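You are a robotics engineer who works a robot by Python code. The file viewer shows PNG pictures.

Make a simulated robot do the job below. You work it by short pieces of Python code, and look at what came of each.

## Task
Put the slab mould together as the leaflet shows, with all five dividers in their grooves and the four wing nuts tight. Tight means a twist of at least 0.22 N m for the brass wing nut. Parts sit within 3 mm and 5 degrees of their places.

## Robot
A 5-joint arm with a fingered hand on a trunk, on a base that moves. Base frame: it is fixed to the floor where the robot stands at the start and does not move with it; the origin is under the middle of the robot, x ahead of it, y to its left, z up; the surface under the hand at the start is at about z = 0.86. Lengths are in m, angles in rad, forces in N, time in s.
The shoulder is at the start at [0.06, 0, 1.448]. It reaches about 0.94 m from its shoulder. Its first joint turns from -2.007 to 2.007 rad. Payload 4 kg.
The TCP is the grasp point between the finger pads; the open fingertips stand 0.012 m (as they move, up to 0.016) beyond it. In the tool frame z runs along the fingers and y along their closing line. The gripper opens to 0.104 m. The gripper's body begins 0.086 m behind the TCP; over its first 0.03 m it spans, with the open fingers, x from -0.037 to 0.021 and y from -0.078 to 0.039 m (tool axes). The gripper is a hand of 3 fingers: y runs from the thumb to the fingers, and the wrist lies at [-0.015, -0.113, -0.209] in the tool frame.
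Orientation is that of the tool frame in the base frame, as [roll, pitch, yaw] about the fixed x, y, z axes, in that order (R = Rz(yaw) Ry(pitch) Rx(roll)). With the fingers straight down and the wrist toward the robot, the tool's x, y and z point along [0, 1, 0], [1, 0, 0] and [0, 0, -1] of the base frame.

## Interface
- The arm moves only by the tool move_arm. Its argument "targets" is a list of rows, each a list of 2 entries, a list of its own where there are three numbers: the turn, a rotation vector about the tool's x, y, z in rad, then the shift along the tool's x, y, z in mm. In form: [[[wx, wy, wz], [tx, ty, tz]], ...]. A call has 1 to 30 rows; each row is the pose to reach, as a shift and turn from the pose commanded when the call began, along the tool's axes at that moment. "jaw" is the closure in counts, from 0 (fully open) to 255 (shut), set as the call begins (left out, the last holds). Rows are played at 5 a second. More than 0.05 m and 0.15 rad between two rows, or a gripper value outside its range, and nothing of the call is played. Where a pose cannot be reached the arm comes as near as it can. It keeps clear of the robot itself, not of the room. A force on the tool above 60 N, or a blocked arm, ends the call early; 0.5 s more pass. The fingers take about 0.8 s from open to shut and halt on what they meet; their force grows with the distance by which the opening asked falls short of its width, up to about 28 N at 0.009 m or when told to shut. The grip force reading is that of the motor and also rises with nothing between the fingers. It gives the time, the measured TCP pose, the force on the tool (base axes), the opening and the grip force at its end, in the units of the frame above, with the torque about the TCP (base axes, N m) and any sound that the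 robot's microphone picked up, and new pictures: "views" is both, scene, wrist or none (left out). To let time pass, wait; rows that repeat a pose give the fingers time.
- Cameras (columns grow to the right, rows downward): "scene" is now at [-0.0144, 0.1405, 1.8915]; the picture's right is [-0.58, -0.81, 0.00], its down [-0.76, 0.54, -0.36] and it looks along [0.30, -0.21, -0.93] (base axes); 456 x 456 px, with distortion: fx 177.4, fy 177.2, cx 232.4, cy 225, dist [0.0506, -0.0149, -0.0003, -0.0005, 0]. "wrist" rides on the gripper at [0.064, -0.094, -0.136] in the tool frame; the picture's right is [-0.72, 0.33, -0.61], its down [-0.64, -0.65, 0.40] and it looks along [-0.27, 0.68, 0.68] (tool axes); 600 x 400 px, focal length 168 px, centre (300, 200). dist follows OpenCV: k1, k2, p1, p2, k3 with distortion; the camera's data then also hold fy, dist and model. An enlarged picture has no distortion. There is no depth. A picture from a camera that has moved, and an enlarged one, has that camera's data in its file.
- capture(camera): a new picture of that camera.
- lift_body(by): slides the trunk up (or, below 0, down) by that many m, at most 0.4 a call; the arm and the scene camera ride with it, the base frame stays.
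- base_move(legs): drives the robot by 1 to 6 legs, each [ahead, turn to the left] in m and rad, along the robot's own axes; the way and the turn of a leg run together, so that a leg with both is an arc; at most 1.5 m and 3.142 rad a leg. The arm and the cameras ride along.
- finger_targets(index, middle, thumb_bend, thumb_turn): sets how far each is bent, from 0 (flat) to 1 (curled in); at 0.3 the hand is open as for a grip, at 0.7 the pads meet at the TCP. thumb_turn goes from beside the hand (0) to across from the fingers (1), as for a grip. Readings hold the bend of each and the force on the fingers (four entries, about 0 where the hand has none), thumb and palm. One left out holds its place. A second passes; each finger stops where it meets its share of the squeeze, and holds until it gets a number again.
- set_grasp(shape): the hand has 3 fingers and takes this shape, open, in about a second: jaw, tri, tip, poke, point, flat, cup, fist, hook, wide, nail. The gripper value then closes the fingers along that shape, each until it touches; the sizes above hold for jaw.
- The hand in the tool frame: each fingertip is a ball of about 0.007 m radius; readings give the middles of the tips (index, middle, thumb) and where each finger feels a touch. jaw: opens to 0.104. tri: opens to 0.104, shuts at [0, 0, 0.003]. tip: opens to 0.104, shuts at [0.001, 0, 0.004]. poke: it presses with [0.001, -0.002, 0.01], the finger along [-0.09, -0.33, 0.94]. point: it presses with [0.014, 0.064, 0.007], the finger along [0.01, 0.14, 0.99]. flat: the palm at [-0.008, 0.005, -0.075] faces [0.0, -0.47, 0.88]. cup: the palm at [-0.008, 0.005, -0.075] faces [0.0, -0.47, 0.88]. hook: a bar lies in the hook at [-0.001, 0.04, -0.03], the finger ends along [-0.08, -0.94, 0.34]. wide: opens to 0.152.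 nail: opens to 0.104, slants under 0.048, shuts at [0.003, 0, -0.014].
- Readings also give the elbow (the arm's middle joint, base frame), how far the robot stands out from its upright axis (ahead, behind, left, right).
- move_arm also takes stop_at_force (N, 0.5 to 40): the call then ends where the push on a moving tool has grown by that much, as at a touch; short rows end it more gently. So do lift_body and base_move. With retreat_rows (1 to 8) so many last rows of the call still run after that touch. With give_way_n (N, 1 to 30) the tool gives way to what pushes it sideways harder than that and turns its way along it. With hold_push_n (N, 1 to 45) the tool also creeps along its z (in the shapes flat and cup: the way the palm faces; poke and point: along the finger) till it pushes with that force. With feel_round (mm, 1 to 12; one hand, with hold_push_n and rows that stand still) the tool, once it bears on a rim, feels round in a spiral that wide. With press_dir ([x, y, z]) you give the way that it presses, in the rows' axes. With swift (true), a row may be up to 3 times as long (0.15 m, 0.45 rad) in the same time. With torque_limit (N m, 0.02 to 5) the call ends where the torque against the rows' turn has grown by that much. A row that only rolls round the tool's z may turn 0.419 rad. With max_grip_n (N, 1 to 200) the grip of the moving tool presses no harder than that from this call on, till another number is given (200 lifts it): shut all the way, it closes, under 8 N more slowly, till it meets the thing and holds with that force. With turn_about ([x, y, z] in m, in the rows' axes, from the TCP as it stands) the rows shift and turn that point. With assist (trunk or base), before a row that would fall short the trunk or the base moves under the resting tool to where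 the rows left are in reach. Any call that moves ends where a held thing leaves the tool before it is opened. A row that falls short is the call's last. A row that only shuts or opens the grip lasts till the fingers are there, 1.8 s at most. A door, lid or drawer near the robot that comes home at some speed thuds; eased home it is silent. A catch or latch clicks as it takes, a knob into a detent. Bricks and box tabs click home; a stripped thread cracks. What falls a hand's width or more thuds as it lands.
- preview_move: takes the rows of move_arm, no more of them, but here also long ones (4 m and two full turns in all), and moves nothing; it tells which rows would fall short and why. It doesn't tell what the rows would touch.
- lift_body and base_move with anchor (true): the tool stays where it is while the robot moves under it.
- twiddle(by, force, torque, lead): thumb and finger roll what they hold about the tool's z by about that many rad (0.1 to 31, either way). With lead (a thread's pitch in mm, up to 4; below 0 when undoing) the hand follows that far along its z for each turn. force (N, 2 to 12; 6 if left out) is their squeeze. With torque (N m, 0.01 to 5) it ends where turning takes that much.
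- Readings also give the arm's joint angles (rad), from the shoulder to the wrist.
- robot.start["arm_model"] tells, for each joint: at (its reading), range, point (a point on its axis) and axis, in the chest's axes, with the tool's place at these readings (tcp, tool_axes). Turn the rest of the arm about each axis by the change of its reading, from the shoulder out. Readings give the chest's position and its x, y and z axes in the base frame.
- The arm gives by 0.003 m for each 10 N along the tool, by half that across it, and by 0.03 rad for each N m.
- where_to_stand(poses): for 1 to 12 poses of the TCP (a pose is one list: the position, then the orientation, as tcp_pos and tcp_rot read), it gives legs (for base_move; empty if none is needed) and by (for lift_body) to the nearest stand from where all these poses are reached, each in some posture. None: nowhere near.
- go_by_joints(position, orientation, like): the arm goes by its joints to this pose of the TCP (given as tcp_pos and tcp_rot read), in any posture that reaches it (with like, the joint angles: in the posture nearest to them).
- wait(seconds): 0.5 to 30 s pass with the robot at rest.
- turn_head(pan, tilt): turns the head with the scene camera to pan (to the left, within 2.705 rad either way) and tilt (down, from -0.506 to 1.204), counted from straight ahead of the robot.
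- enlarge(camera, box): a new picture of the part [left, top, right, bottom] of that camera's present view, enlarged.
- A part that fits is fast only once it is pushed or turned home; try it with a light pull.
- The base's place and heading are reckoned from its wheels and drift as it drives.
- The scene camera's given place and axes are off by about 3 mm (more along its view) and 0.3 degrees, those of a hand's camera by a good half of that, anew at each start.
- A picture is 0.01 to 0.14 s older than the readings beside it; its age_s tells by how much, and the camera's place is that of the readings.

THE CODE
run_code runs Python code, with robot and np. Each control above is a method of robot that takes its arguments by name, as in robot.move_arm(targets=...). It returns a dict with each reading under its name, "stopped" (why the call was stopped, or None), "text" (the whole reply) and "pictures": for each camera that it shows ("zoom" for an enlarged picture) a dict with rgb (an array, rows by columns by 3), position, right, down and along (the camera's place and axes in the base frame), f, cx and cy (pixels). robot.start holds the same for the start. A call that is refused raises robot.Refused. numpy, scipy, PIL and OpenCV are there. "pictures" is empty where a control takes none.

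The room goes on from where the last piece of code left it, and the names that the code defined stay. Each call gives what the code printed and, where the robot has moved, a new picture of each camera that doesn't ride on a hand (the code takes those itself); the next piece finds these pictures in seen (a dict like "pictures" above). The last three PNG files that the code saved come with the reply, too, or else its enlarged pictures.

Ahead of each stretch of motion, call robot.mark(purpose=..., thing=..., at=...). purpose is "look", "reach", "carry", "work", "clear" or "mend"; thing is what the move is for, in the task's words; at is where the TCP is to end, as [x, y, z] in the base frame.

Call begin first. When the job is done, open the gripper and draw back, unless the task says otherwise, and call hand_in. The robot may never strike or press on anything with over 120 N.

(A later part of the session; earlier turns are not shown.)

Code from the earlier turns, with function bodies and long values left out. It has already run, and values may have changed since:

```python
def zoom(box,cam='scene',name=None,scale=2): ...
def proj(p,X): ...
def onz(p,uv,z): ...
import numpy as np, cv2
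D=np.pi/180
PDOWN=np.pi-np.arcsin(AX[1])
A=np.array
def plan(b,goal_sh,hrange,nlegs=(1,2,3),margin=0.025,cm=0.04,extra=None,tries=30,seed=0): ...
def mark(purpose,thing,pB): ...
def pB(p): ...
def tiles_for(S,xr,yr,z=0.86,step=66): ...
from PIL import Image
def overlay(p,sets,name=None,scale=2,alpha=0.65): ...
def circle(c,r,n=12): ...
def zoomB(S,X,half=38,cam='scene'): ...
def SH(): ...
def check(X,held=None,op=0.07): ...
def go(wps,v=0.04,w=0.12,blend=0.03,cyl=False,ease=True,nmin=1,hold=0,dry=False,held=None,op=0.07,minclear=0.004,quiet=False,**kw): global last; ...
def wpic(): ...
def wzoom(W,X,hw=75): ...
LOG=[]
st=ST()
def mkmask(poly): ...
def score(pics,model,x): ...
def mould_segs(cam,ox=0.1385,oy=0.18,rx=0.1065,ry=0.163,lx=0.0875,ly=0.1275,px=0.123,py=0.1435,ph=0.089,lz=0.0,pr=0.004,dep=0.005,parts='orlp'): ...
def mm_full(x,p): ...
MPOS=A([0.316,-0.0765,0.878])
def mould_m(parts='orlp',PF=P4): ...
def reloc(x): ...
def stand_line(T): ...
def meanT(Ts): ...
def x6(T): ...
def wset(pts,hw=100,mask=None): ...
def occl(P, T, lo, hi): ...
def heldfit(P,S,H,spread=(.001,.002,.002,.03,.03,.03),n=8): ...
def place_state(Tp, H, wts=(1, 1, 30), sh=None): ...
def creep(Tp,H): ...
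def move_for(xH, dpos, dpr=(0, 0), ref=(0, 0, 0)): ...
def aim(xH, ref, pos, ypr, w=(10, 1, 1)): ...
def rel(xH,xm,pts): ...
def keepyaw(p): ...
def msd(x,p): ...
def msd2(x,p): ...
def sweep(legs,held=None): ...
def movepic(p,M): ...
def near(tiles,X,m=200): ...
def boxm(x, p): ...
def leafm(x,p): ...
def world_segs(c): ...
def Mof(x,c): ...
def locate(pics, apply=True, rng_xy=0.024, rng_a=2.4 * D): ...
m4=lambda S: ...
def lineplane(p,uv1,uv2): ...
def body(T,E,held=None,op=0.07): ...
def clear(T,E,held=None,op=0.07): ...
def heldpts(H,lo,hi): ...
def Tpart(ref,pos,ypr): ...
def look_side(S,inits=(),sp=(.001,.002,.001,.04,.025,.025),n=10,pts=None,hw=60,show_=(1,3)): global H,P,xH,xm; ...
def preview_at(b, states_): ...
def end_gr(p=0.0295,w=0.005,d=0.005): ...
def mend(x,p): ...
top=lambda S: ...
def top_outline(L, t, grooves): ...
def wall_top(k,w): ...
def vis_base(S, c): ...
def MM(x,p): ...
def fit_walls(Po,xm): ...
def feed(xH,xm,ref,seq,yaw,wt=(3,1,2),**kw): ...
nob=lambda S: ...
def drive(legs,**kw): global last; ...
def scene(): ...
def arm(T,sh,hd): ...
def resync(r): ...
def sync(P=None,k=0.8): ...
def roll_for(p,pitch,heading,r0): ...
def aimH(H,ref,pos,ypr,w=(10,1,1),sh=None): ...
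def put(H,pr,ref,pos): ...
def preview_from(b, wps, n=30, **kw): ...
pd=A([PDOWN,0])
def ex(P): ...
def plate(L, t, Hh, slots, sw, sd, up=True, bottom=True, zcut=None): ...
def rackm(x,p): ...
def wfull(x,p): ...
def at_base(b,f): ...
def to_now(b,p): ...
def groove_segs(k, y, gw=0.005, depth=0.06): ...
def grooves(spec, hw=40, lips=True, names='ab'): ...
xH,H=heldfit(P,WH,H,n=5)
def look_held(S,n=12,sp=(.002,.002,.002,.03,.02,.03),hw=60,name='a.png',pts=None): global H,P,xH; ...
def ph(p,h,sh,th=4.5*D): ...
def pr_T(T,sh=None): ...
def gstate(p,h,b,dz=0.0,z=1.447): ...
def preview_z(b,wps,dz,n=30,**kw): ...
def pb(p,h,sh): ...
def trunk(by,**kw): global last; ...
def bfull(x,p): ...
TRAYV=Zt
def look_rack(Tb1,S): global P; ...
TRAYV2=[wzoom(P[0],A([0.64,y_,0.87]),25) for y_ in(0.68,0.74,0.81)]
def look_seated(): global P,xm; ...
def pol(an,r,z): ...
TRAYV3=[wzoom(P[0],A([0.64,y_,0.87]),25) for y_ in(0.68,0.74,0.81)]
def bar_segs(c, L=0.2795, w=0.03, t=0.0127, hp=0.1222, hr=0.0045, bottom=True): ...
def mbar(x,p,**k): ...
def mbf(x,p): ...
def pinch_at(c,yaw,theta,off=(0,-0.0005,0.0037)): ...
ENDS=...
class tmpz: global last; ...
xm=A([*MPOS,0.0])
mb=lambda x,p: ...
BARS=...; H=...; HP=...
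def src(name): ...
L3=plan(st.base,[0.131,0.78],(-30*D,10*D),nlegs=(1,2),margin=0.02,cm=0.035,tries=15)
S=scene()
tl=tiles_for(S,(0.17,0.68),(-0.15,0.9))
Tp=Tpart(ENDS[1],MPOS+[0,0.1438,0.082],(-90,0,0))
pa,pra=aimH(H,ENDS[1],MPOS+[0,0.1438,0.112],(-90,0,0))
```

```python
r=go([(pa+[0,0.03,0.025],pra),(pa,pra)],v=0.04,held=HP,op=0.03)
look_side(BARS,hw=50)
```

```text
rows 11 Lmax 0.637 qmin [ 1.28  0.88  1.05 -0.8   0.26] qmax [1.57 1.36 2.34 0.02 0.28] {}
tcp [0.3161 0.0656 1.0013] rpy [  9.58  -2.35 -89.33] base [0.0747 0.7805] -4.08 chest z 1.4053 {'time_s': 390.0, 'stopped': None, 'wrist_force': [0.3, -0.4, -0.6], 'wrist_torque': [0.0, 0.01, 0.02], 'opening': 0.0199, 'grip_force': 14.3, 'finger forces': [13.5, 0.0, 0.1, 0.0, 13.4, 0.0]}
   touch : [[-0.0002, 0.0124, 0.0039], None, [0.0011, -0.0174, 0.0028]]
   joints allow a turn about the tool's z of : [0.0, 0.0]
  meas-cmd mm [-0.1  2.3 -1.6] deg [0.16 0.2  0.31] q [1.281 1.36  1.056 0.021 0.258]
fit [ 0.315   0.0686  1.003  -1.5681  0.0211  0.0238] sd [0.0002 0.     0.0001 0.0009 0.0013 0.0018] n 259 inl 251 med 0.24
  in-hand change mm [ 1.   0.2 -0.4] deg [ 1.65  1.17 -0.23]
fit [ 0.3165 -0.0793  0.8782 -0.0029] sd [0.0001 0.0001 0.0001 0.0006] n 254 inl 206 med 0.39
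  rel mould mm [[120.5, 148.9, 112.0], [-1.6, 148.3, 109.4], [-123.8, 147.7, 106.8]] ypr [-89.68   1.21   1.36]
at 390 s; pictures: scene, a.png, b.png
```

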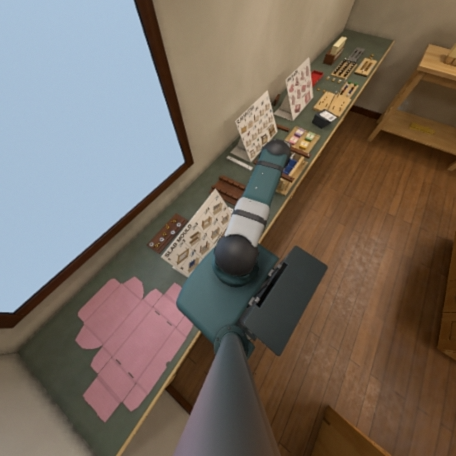

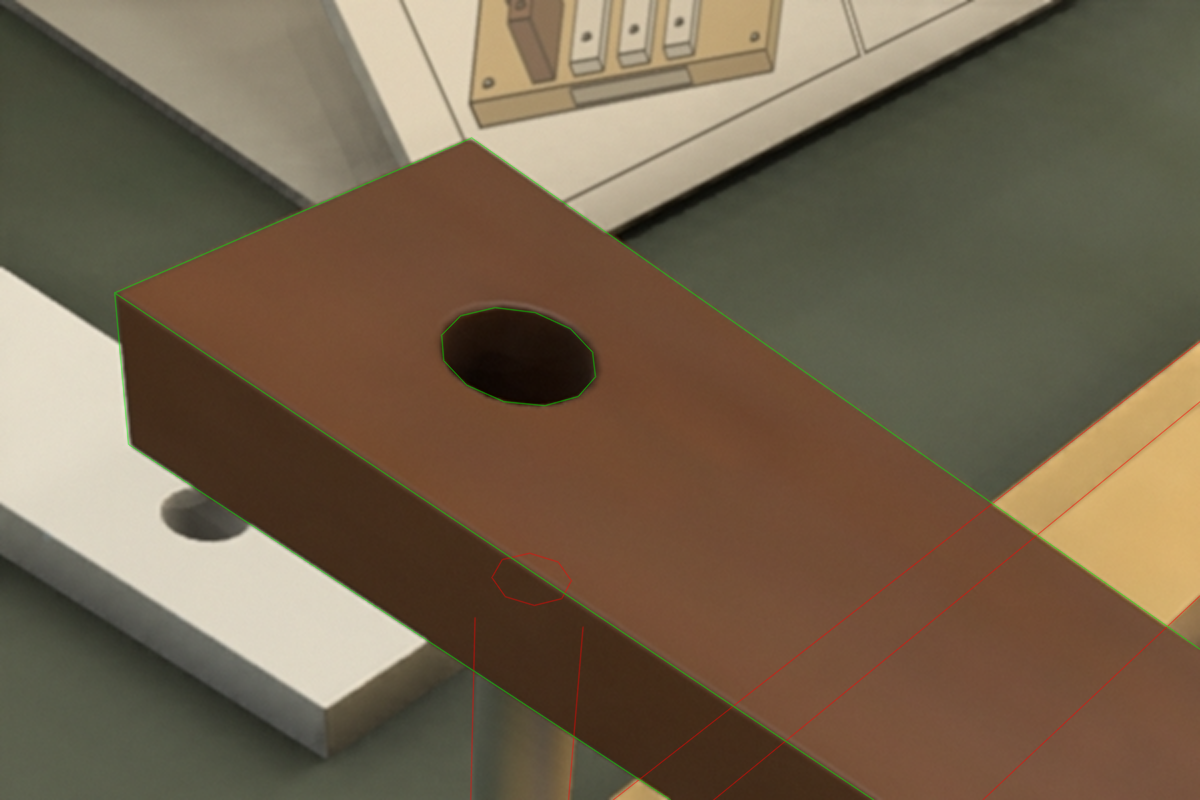

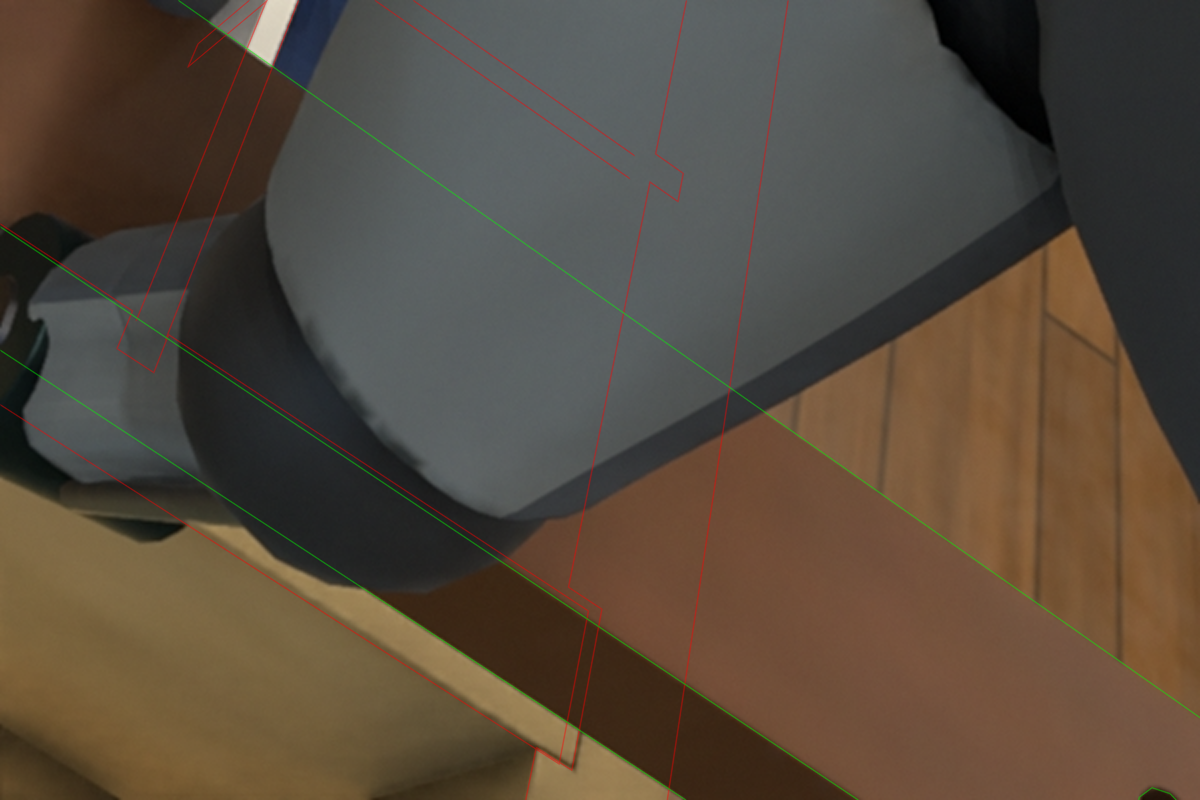

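```python
r=feed(xH,xm,ENDS[1],[(0,143.8,102,0,0)],-90,wt=(8,1,1),v=0.005,op=0.03)
look_side(BARS,hw=50)
```

```text
ypr [-90.1   1.7   0.4]
rows 2 Lmax 0.641 qmin [1.28 1.37 1.03 0.   0.27] qmax [1.28 1.39 1.04 0.01 0.27] {}
tcp [0.3173 0.0619 0.9943] rpy [ 10.22  -3.3  -89.76] base [0.0748 0.7807] -4.09 chest z 1.4053 {'time_s': 390.9, 'stopped': None, 'wrist_force': [-0.4, -0.2, -1.2], 'wrist_torque': [0.04, 0.02, 0.03], 'opening': 0.0199, 'grip_force': 14.1, 'finger forces': [13.5, 0.1, 0.1, 0.1, 13.4, 0.1]}
   touch : [[0.0, 0.0127, 0.0035], None, [0.0007, -0.0172, 0.003]]
   joints allow a turn about the tool's z of : [0.0, 0.0]
  meas-cmd mm [-0.4  2.8 -1.3] deg [0.19 0.07 0.22] q [ 1.283  1.386  1.035 -0.002  0.269]
fit [ 0.3154  0.0631  0.9964 -1.5783  0.0328  0.0053] sd [0.0002 0.     0.0001 0.0009 0.0013 0.0018] n 261 inl 250 med 0.22
  in-hand change mm [-0. -0. -0.] deg [ 0.09  0.06 -0.02]
fit [ 0.3164 -0.0809  0.8786 -0.0035] sd [0.0001 0.0001 0.0001 0.0005] n 265 inl 212 med 0.46
  rel mould mm [[121.1, 143.6, 106.4], [-1.0, 144.1, 102.4], [-123.1, 144.6, 98.4]] ypr [-90.23   1.88   0.3 ]
at 391 s; pictures: scene, a.png, b.png
```

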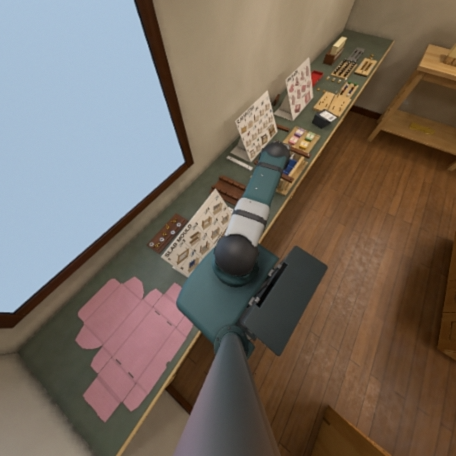

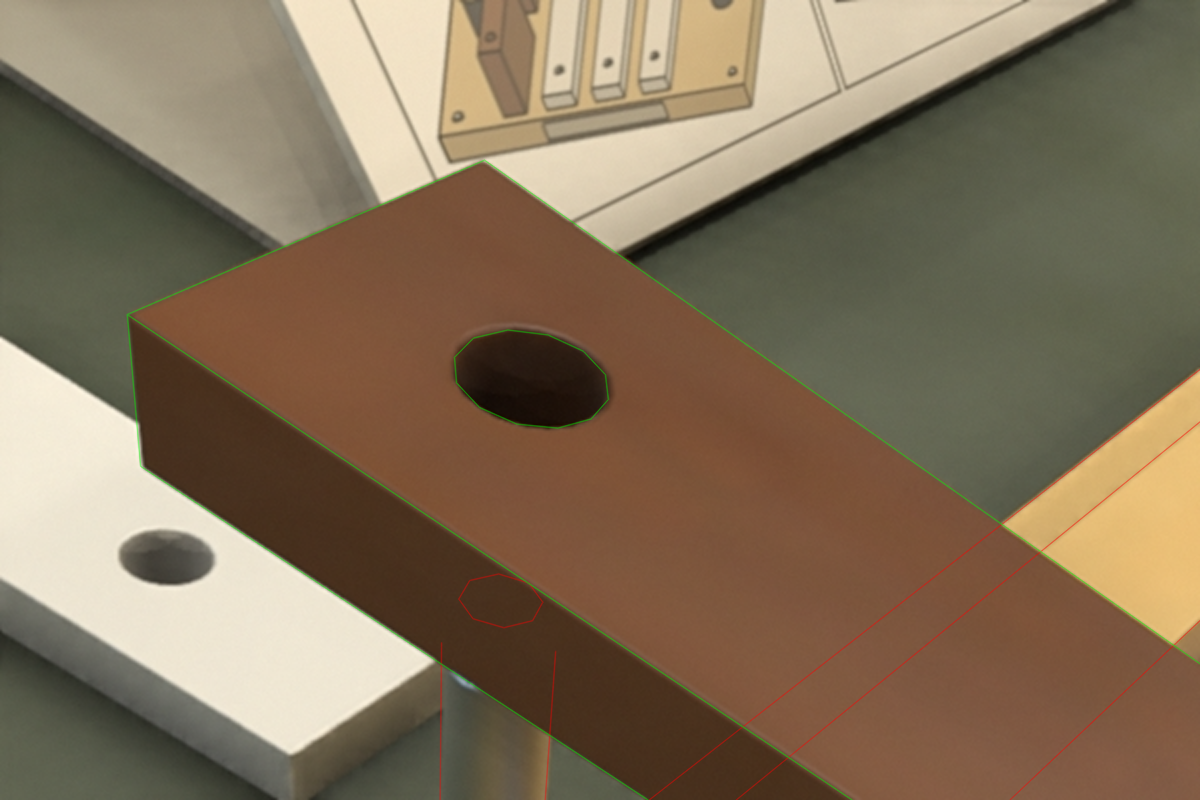

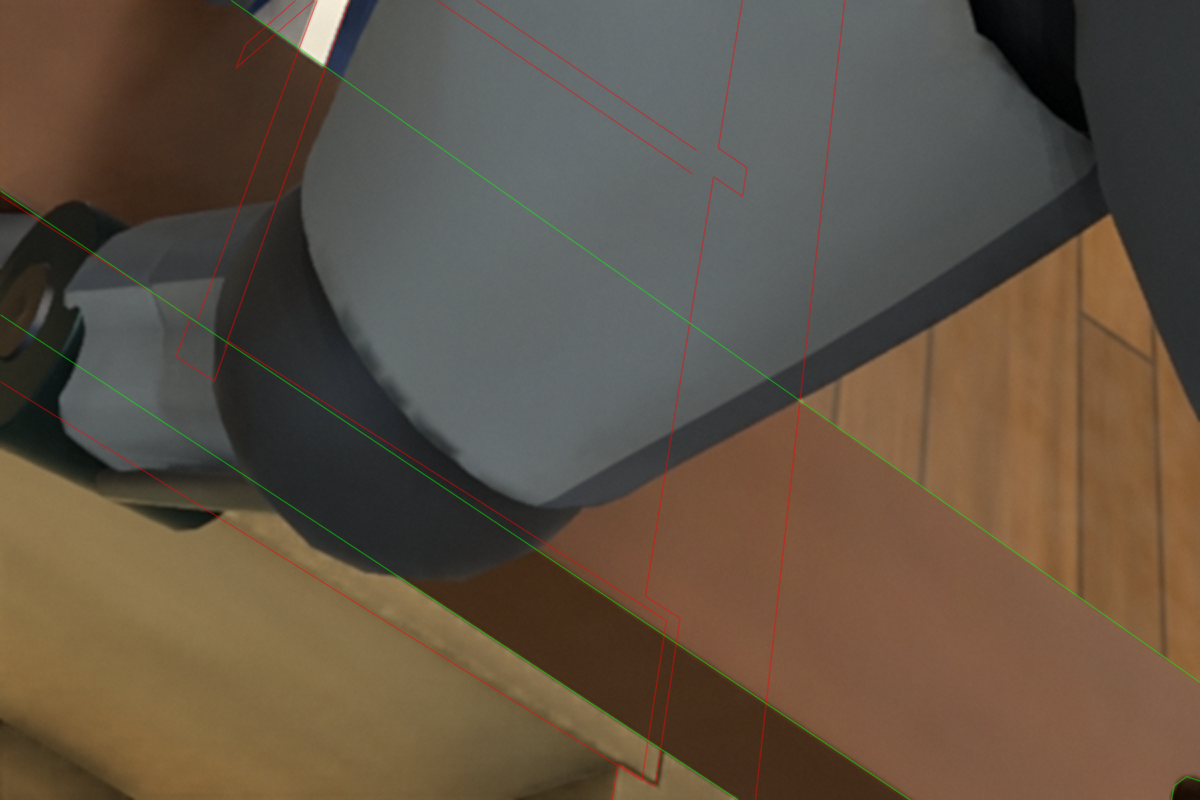

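```python
r=go([(st.p+[0.001,-0.0003,-0.006],None),(st.p+[0.001,-0.0003,-0.036],None)],v=0.004,held=HP,op=0.03,stop_at_force=4)
look_side(BARS,hw=50)
```

```text
rows 11 Lmax 0.655 qmin [1.28 1.39 0.92 0.   0.27] qmax [1.28 1.49 1.02 0.   0.27] {}
tcp [0.3186 0.0617 0.9606] rpy [ 10.22  -3.3  -89.76] base [0.0747 0.781 ] -4.09 chest z 1.4052 {'time_s': 393.6, 'stopped': "stopped in row 11: the force on the tool changed by as much as was asked; the commanded pose now lies on the row's line, as far along as the tool got", 'wrist_force': [0.7, -0.4, 1.3], 'wrist_torque': [0.01, 0.0, -0.01], 'opening': 0.0199, 'grip_force': 14.0, 'finger forces': [14.1, 0.0, 0.1, 0.0, 13.9, 0.0]}
   touch : [[0.0003, 0.0121, 0.0037], None, [0.0008, -0.017, 0.0024]]
   joints allow a turn about the tool's z of : [0.0, 0.0]
   stopped in row 11 : the force on the tool changed by as much as was asked; the commanded pose now lies on the row's line, as far along as the tool got
  meas-cmd mm [0. 0. 0.] deg [ 0.01 -0.05  0.02] q [1.281 1.48  0.937 0.    0.271]
fit [ 0.3167  0.0639  0.9647 -1.5773 -0.      0.0053] sd [0.0002 0.     0.0001 0.0009 0.0013 0.0018] n 258 inl 237 med 0.24
  in-hand change mm [-0.1  0.2  0.2] deg [-1.93 -0.06 -0.08]
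fit [ 0.3159 -0.0803  0.8775 -0.0052] sd [0.0001 0.0001 0.0002 0.001 ] n 170 inl 131 med 0.39
  rel mould mm [[122.3, 144.1, 71.8], [0.1, 144.3, 71.8], [-122.1, 144.4, 71.8]] ypr [-90.07  -0.     0.3 ]
at 394 s; pictures: scene, a.png, b.png
```

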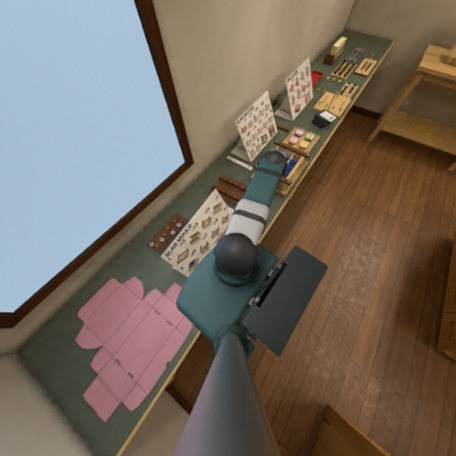

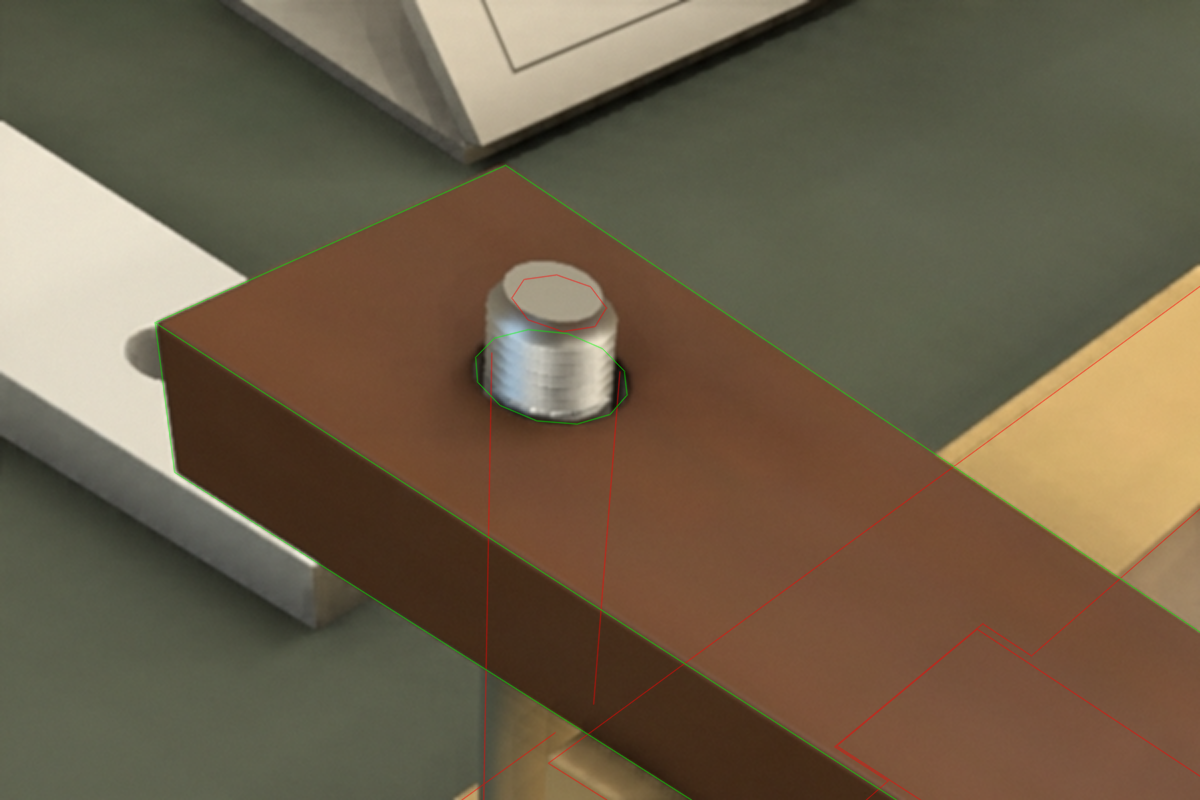

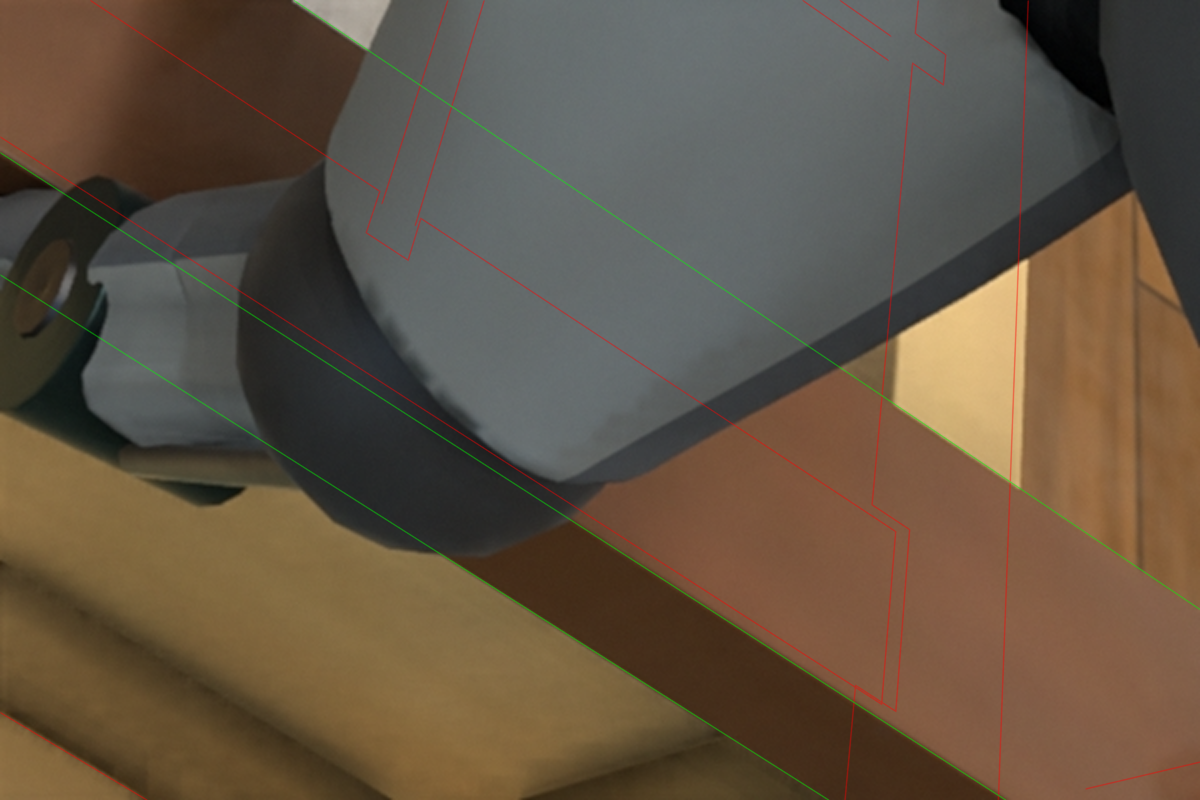

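```python
S=scene(); print(S['position'])
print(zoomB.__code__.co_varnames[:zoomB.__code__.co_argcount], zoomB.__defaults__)
u=proj(S,A([0.64,0.755,0.87])); print(u)
Z=pB(zoom([int(u[0])-26,int(u[1])-26,int(u[0])+26,int(u[1])+26]))
Image.fromarray(cv2.resize(Z['rgb'],None,fx=2,fy=2,interpolation=cv2.INTER_CUBIC)).save('a.png'); TRAYV4=Z; print(Z['f'],Z['rgb'].shape)
```

```text
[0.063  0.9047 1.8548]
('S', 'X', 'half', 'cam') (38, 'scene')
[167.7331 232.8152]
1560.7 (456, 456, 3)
at 394 s; pictures: a.png
```

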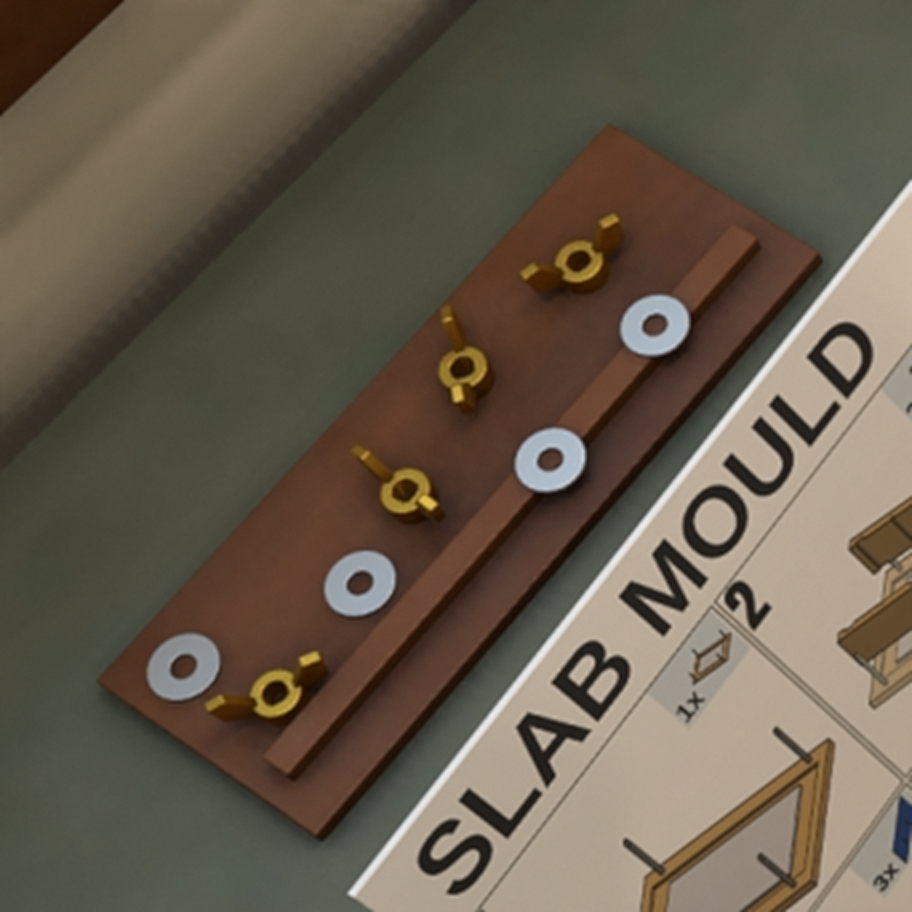

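```python
sync(); reloc(xm); xm=A([*MPOS,0.0])
S=scene(); u=proj(S,A([0.64,0.755,0.87])); Z=pB(zoom([int(u[0])-26,int(u[1])-26,int(u[0])+26,int(u[1])+26]))
Z0=TRAYV4; Z0n=dict(Z0); 
px={'Wa':(655,325,0.878),'Wb':(550,459,0.878),'Wc':(360,583,0.870),'Wd':(183,666,0.870),'N1':(578,262,0.877),'N2':(462,369,0.877),'N3':(405,490,0.877),'N4':(275,692,0.877),
 'c0':(611,124,0.868),'c1':(822,258,0.868),'c2':(321,834,0.868),'c3':(99,682,0.868),'r0':(735,226,0.876),'r1':(759,240,0.876),'r2':(290,772,0.876),'r3':(267,755,0.876)}
IT={k:onz(Z0,A(v[:2])/2,v[2]) for k,v in px.items()}
for k,v in IT.items(): print(k,v.round(4))
ims=[]
for V in (TRAYV,TRAYV2,TRAYV3):
    V=V if isinstance(V,dict) else V[0]
    print(V['position'].round(3))
    ims.append(overlay(V,[np.vstack([circle(IT[k],0.012) for k in ('Wa','Wb','Wc','Wd')]),np.vstack([circle(IT[k],0.008) for k in ('N1','N2','N3','N4')])],None,scale=1))
h=min(i.shape[0] for i in ims); Image.fromarray(np.hstack([i[:h] for i in ims])).save('a.png')
print(SH(), st.p)
```

```text
sync mm [0. 0. 0.]
Wa [0.6193 0.6773 0.878 ]
Wb [0.6139 0.7365 0.878 ]
Wc [0.6397 0.806  0.87  ]
Wd [0.6674 0.8613 0.87  ]
N1 [0.6595 0.6737 0.877 ]
N2 [0.6638 0.7281 0.877 ]
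N3 [0.6475 0.7731 0.877 ]
N4 [0.6311 0.8509 0.877 ]
c0 [0.6946 0.622  0.868 ]
c1 [0.5938 0.6208 0.868 ]
c2 [0.5881 0.8773 0.868 ]
c3 [0.6877 0.8813 0.868 ]
r0 [0.6238 0.6308 0.876 ]
r1 [0.6129 0.6303 0.876 ]
r2 [0.6074 0.868  0.876 ]
r3 [0.6179 0.8681 0.876 ]
[0.319 0.272 1.114]
[0.361 0.266 1.111]
[0.403 0.277 1.112]
[0.1312 0.778  1.4052] [0.3179 0.0655 0.9606]
at 394 s; pictures: a.png
```

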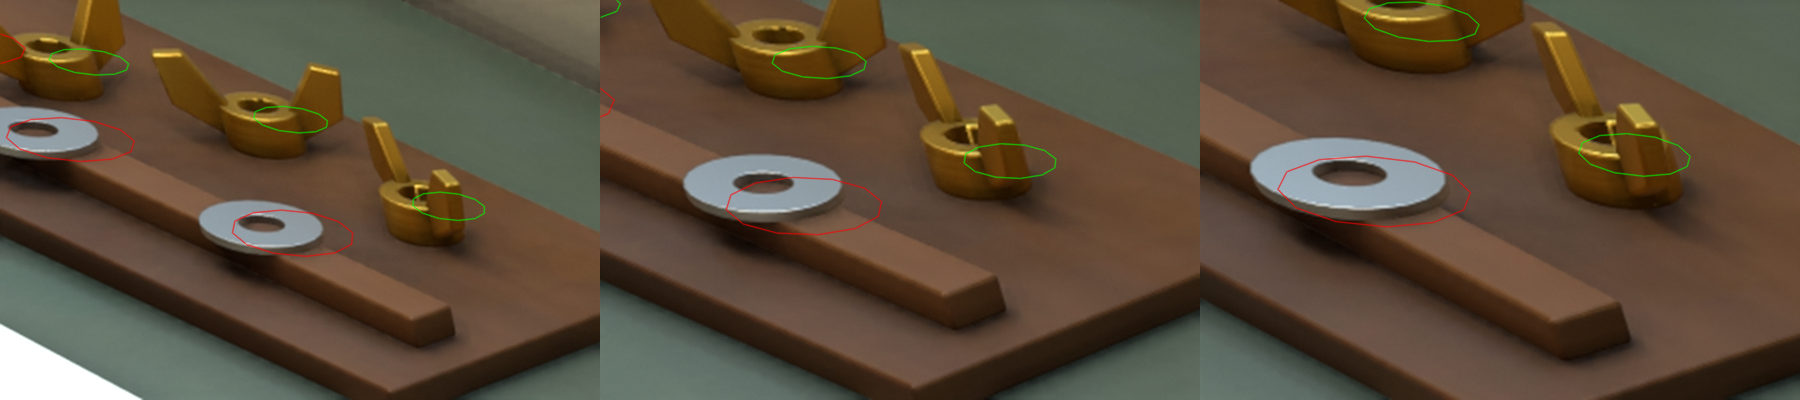

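```python
mark('clear','left clamp bar',st.p+[0,0,0.06])
r=go([(st.p,None)],jaw=142,quiet=True,nmin=1)
r=go([(st.p+[0,0.005,0.06],None)],v=0.03,op=0.046)
W=wpic(); Image.fromarray(cv2.resize(W['rgb'],None,fx=2,fy=2,interpolation=cv2.INTER_CUBIC)).save('a.png')
mark('reach','washer',IT['Wd'])
last=robot.set_grasp(shape='nail'); print({k:last[k] for k in ('opening','bend','fingertips')})
sh=SH()
pWd=IT['Wd']+[0,0,0.16]
wps=[(pol(-55,0.635,1.03),pd),(pol(-35,0.61,1.03),pd),(pol(-15,0.565,1.03),pd),(pWd,pd)]
print(pd, PDOWN)
go(wps,v=0.045,cyl=True,dry=True,op=0.04)
```

```text
rows 4 Lmax 0.647 qmin [ 1.28  1.3   0.98 -0.01  0.27] qmax [ 1.28  1.45  1.12 -0.01  0.27] {}
tcp [0.3183 0.0708 1.021 ] rpy [ 10.27  -3.36 -89.42] base [0.0704 0.7833] -3.79 chest z 1.4053 {'time_s': 396.1, 'stopped': None, 'wrist_force': [0.2, 1.4, -0.2], 'wrist_torque': [0.01, -0.01, 0.0], 'opening': 0.0476, 'grip_force': 0.0, 'finger forces': [0.0, 0.1, 0.1, 0.1, 0.0, 0.0]}
   joints allow a turn about the tool's z of : [0.0, 0.0]
  meas-cmd mm [0.3 0.3 0.4] deg [-0.04 -0.11 -0.02] q [ 1.278  1.3    1.121 -0.003  0.272]
{'opening': 0.093, 'bend': [0.32, 0.93, 0.35, 0.98], 'fingertips': [[-0.0001, 0.0544, 0.0037], [-0.0094, -0.0035, -0.0471], [0.0001, -0.059, 0.001]]}
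[2.4959 0.    ] 2.4958716372395244
rows 23 Lmax 0.622 qmin [-0.19  0.95  1.16 -0.38 -0.  ] qmax [ 1.26  1.28  1.92 -0.02  0.25] {'mould leaflet': 0.069, 'wall': 0.028, 'frame': 0.022}
every row is in reach
fingertips at the last pose, as now bent (base frame): [[0.994, 0.248, 1.025], [0.94, 0.276, 1.076], [0.9, 0.316, 1.028]]
at 397 s; pictures: scene, a.png
```

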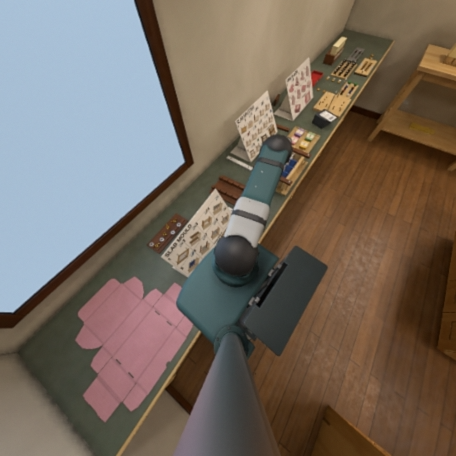

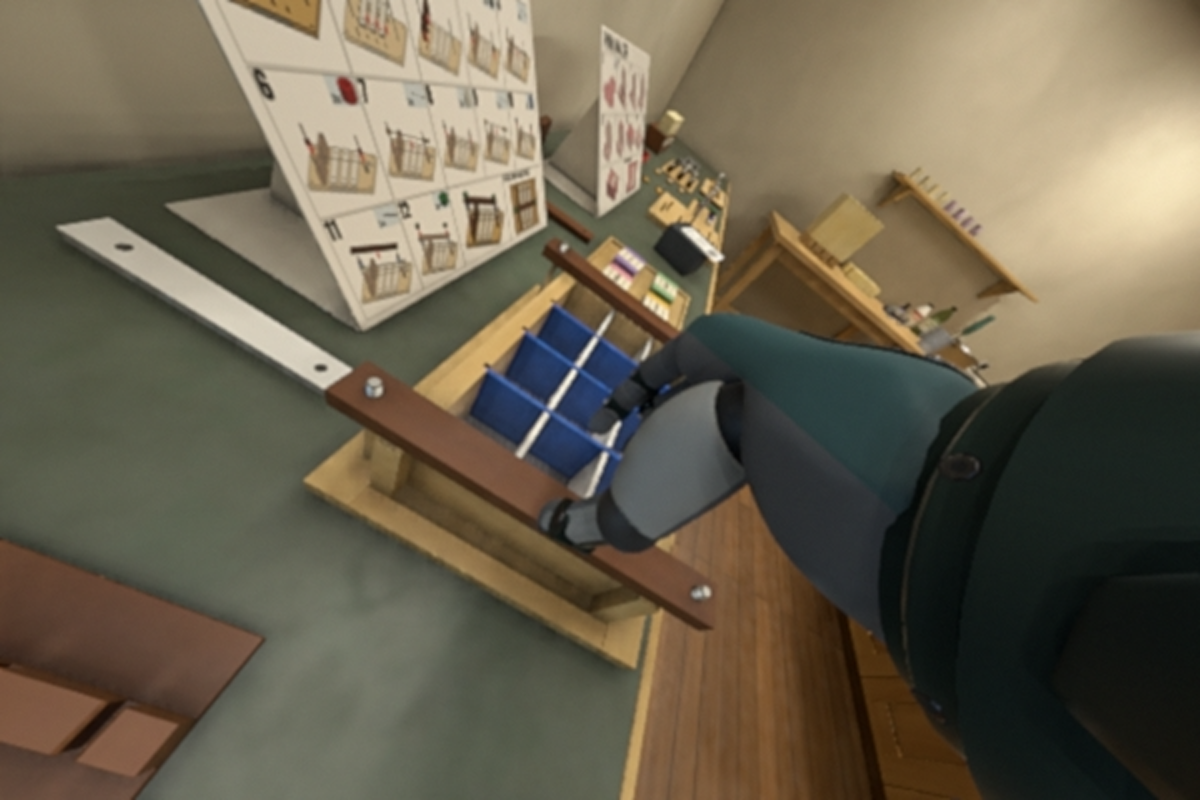

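```python
wps=[(pol(-55,0.62,1.03),pd),(pol(-35,0.585,1.03),pd),(pol(-15,0.55,1.03),pd),(pWd,pd)]
r=go(wps,v=0.045,cyl=True,op=0.04,jaw=165)
print({k:last[k] for k in ('opening','bend','fingertips')})
W=wpic(); Z=wzoom(W,A([0.64,0.80,0.87]),hw=75)
overlay(W,[np.vstack([circle(IT[k],0.012) for k in ('Wa','Wb','Wc','Wd')]),np.vstack([circle(IT[k],0.008) for k in ('N1','N2','N3','N4')])],'a.png')
overlay(Z,[np.vstack([circle(IT[k],0.012) for k in ('Wa','Wb','Wc','Wd')]),np.vstack([circle(IT[k],0.008) for k in ('N1','N2','N3','N4')])],'b.png')
TV=[Z]
```

```text
rows 22 Lmax 0.621 qmin [-0.19  0.95  1.16 -0.38 -0.  ] qmax [ 1.26  1.28  1.92 -0.02  0.25] {'mould leaflet': 0.053, 'wall': 0.036, 'frame': 0.03}
tcp [0.6674 0.86   1.0288] rpy [-0.11  0.21  7.28] base [0.0705 0.7836] -3.79 chest z 1.4053 {'time_s': 404.6, 'stopped': None, 'wrist_force': [0.6, -0.6, 0.5], 'wrist_torque': [-0.03, -0.01, 0.01], 'opening': 0.0363, 'grip_force': 0.0, 'finger forces': [0.0, 0.0, 0.1, 0.1, 0.1, 0.0]}
   joints allow a turn about the tool's z of : [0.0, 0.0]
  meas-cmd mm [ 0.  -1.3 -1.2] deg [-0.14  0.19  0.03] q [-0.188  0.956  1.915 -0.372 -0.003]
{'opening': 0.0363, 'bend': [0.66, 0.93, 0.46, 1.0], 'fingertips': [[0.0025, 0.0247, -0.0145], [-0.0094, -0.0035, -0.0471], [0.0008, -0.0266, -0.0156]]}
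at 405 s; pictures: scene, a.png, b.png
```

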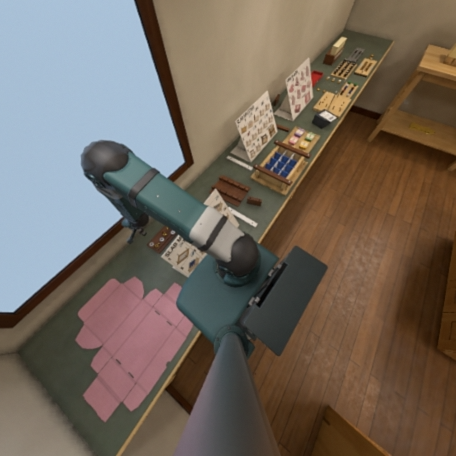

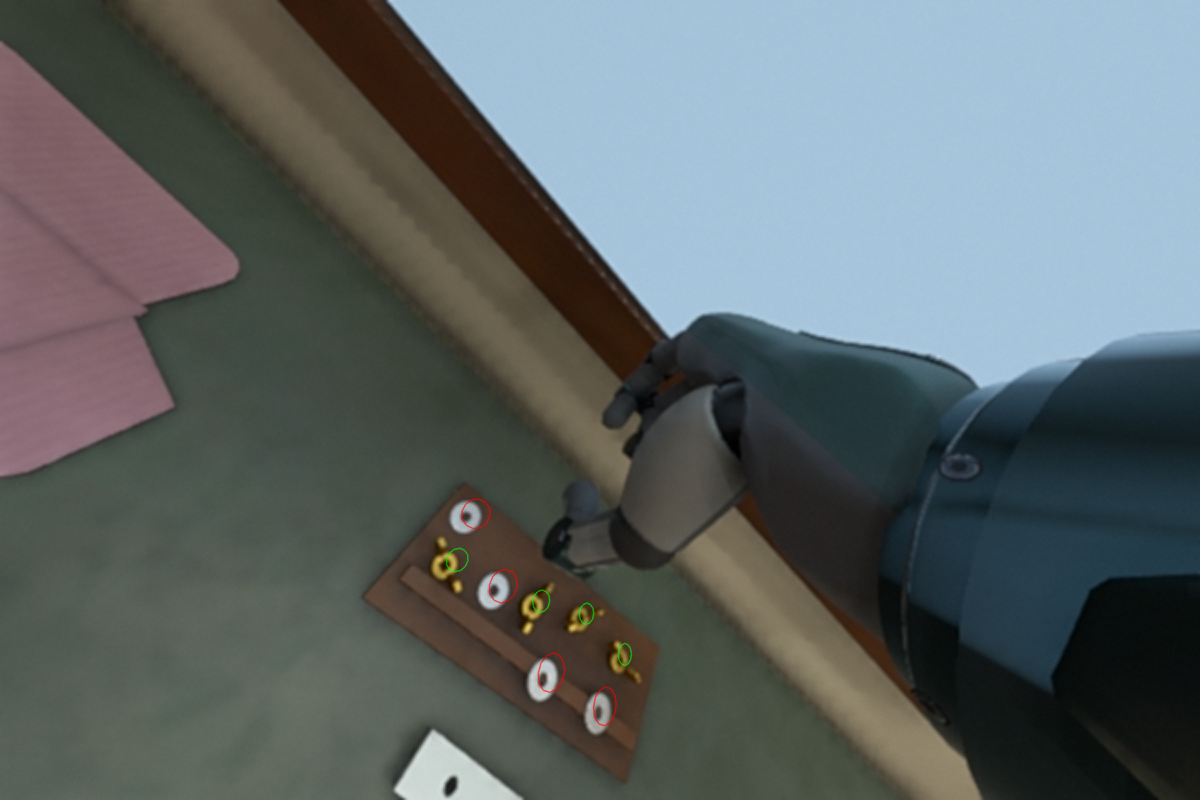

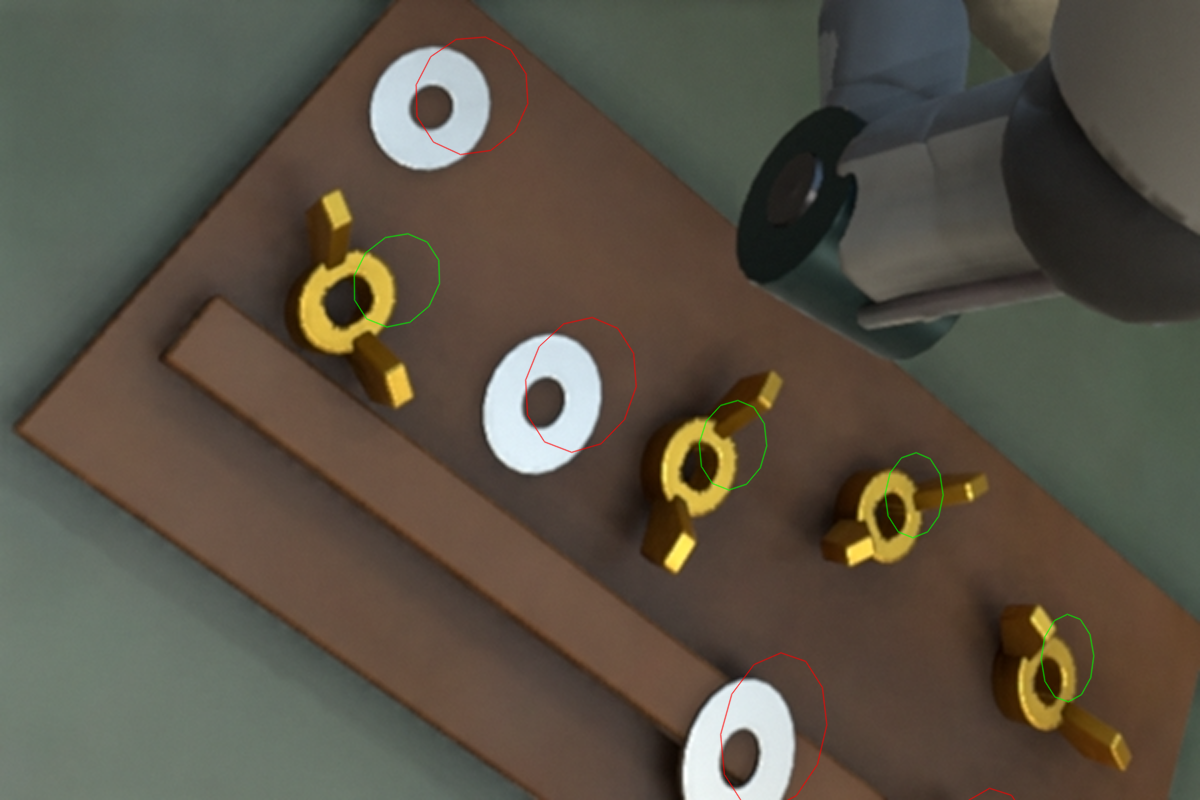

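```python
px1={'Wd':(430,107),'Wc':(543,403),'Wb':(740,757),'N4':(348,301),'N3':(700,466),'N2':(890,516),'N1':(1047,682)}
for k,v in px1.items(): print(k,onz(TV[0],A(v)/2,IT[k][2]).round(4))
TV+= [wzoom(W,IT['Wa']*0.5+IT['N2']*0.5,hw=50), wzoom(W,IT['Wd']*0.5+IT['N4']*0.5-[0.005,0,0],hw=50)]
X=np.hstack([st.p-[0,0,0.16],st.pr])[None]
with tmpz(-0.095): check(X,None,0.04)
r=trunk(-0.095)
W=wpic(); Z=wzoom(W,A([0.645,0.835,0.87]),hw=75); Z2=wzoom(W,A([0.63,0.72,0.87]),hw=75)
Image.fromarray(cv2.resize(W['rgb'],None,fx=2,fy=2,interpolation=cv2.INTER_CUBIC)).save('a.png')
Image.fromarray(cv2.resize(Z['rgb'],None,fx=2,fy=2,interpolation=cv2.INTER_CUBIC)).save('b.png')
TV2=[Z,Z2]
```

```text
Wd [0.6599 0.8666 0.87  ]
Wc [0.6327 0.8107 0.87  ]
Wb [0.6071 0.741  0.878 ]
N4 [0.6234 0.8557 0.877 ]
N3 [0.6404 0.7774 0.877 ]
N2 [0.6571 0.7317 0.877 ]
N1 [0.6528 0.6771 0.877 ]
rows 1 Lmax 0.487 qmin [-0.19  1.13  1.81 -0.45  0.  ] qmax [-0.19  1.13  1.81 -0.45  0.  ] {'mould leaflet': 0.053, 'wall': 0.044, 'frame': 0.072}
tcp [0.667  0.8602 0.9347] rpy [-0.11  0.15  7.28] base [0.0706 0.783 ] -3.79 chest z 1.3103 {'time_s': 406.3, 'stopped': None, 'wrist_force': [0.2, -0.2, 0.5], 'opening': 0.0363}
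  meas-cmd mm [-0.3 -1.1 -0.3] deg [-0.13  0.13  0.03] q [-0.19   0.955  1.916 -0.374 -0.002]
at 406 s; pictures: scene, a.png, b.png
```

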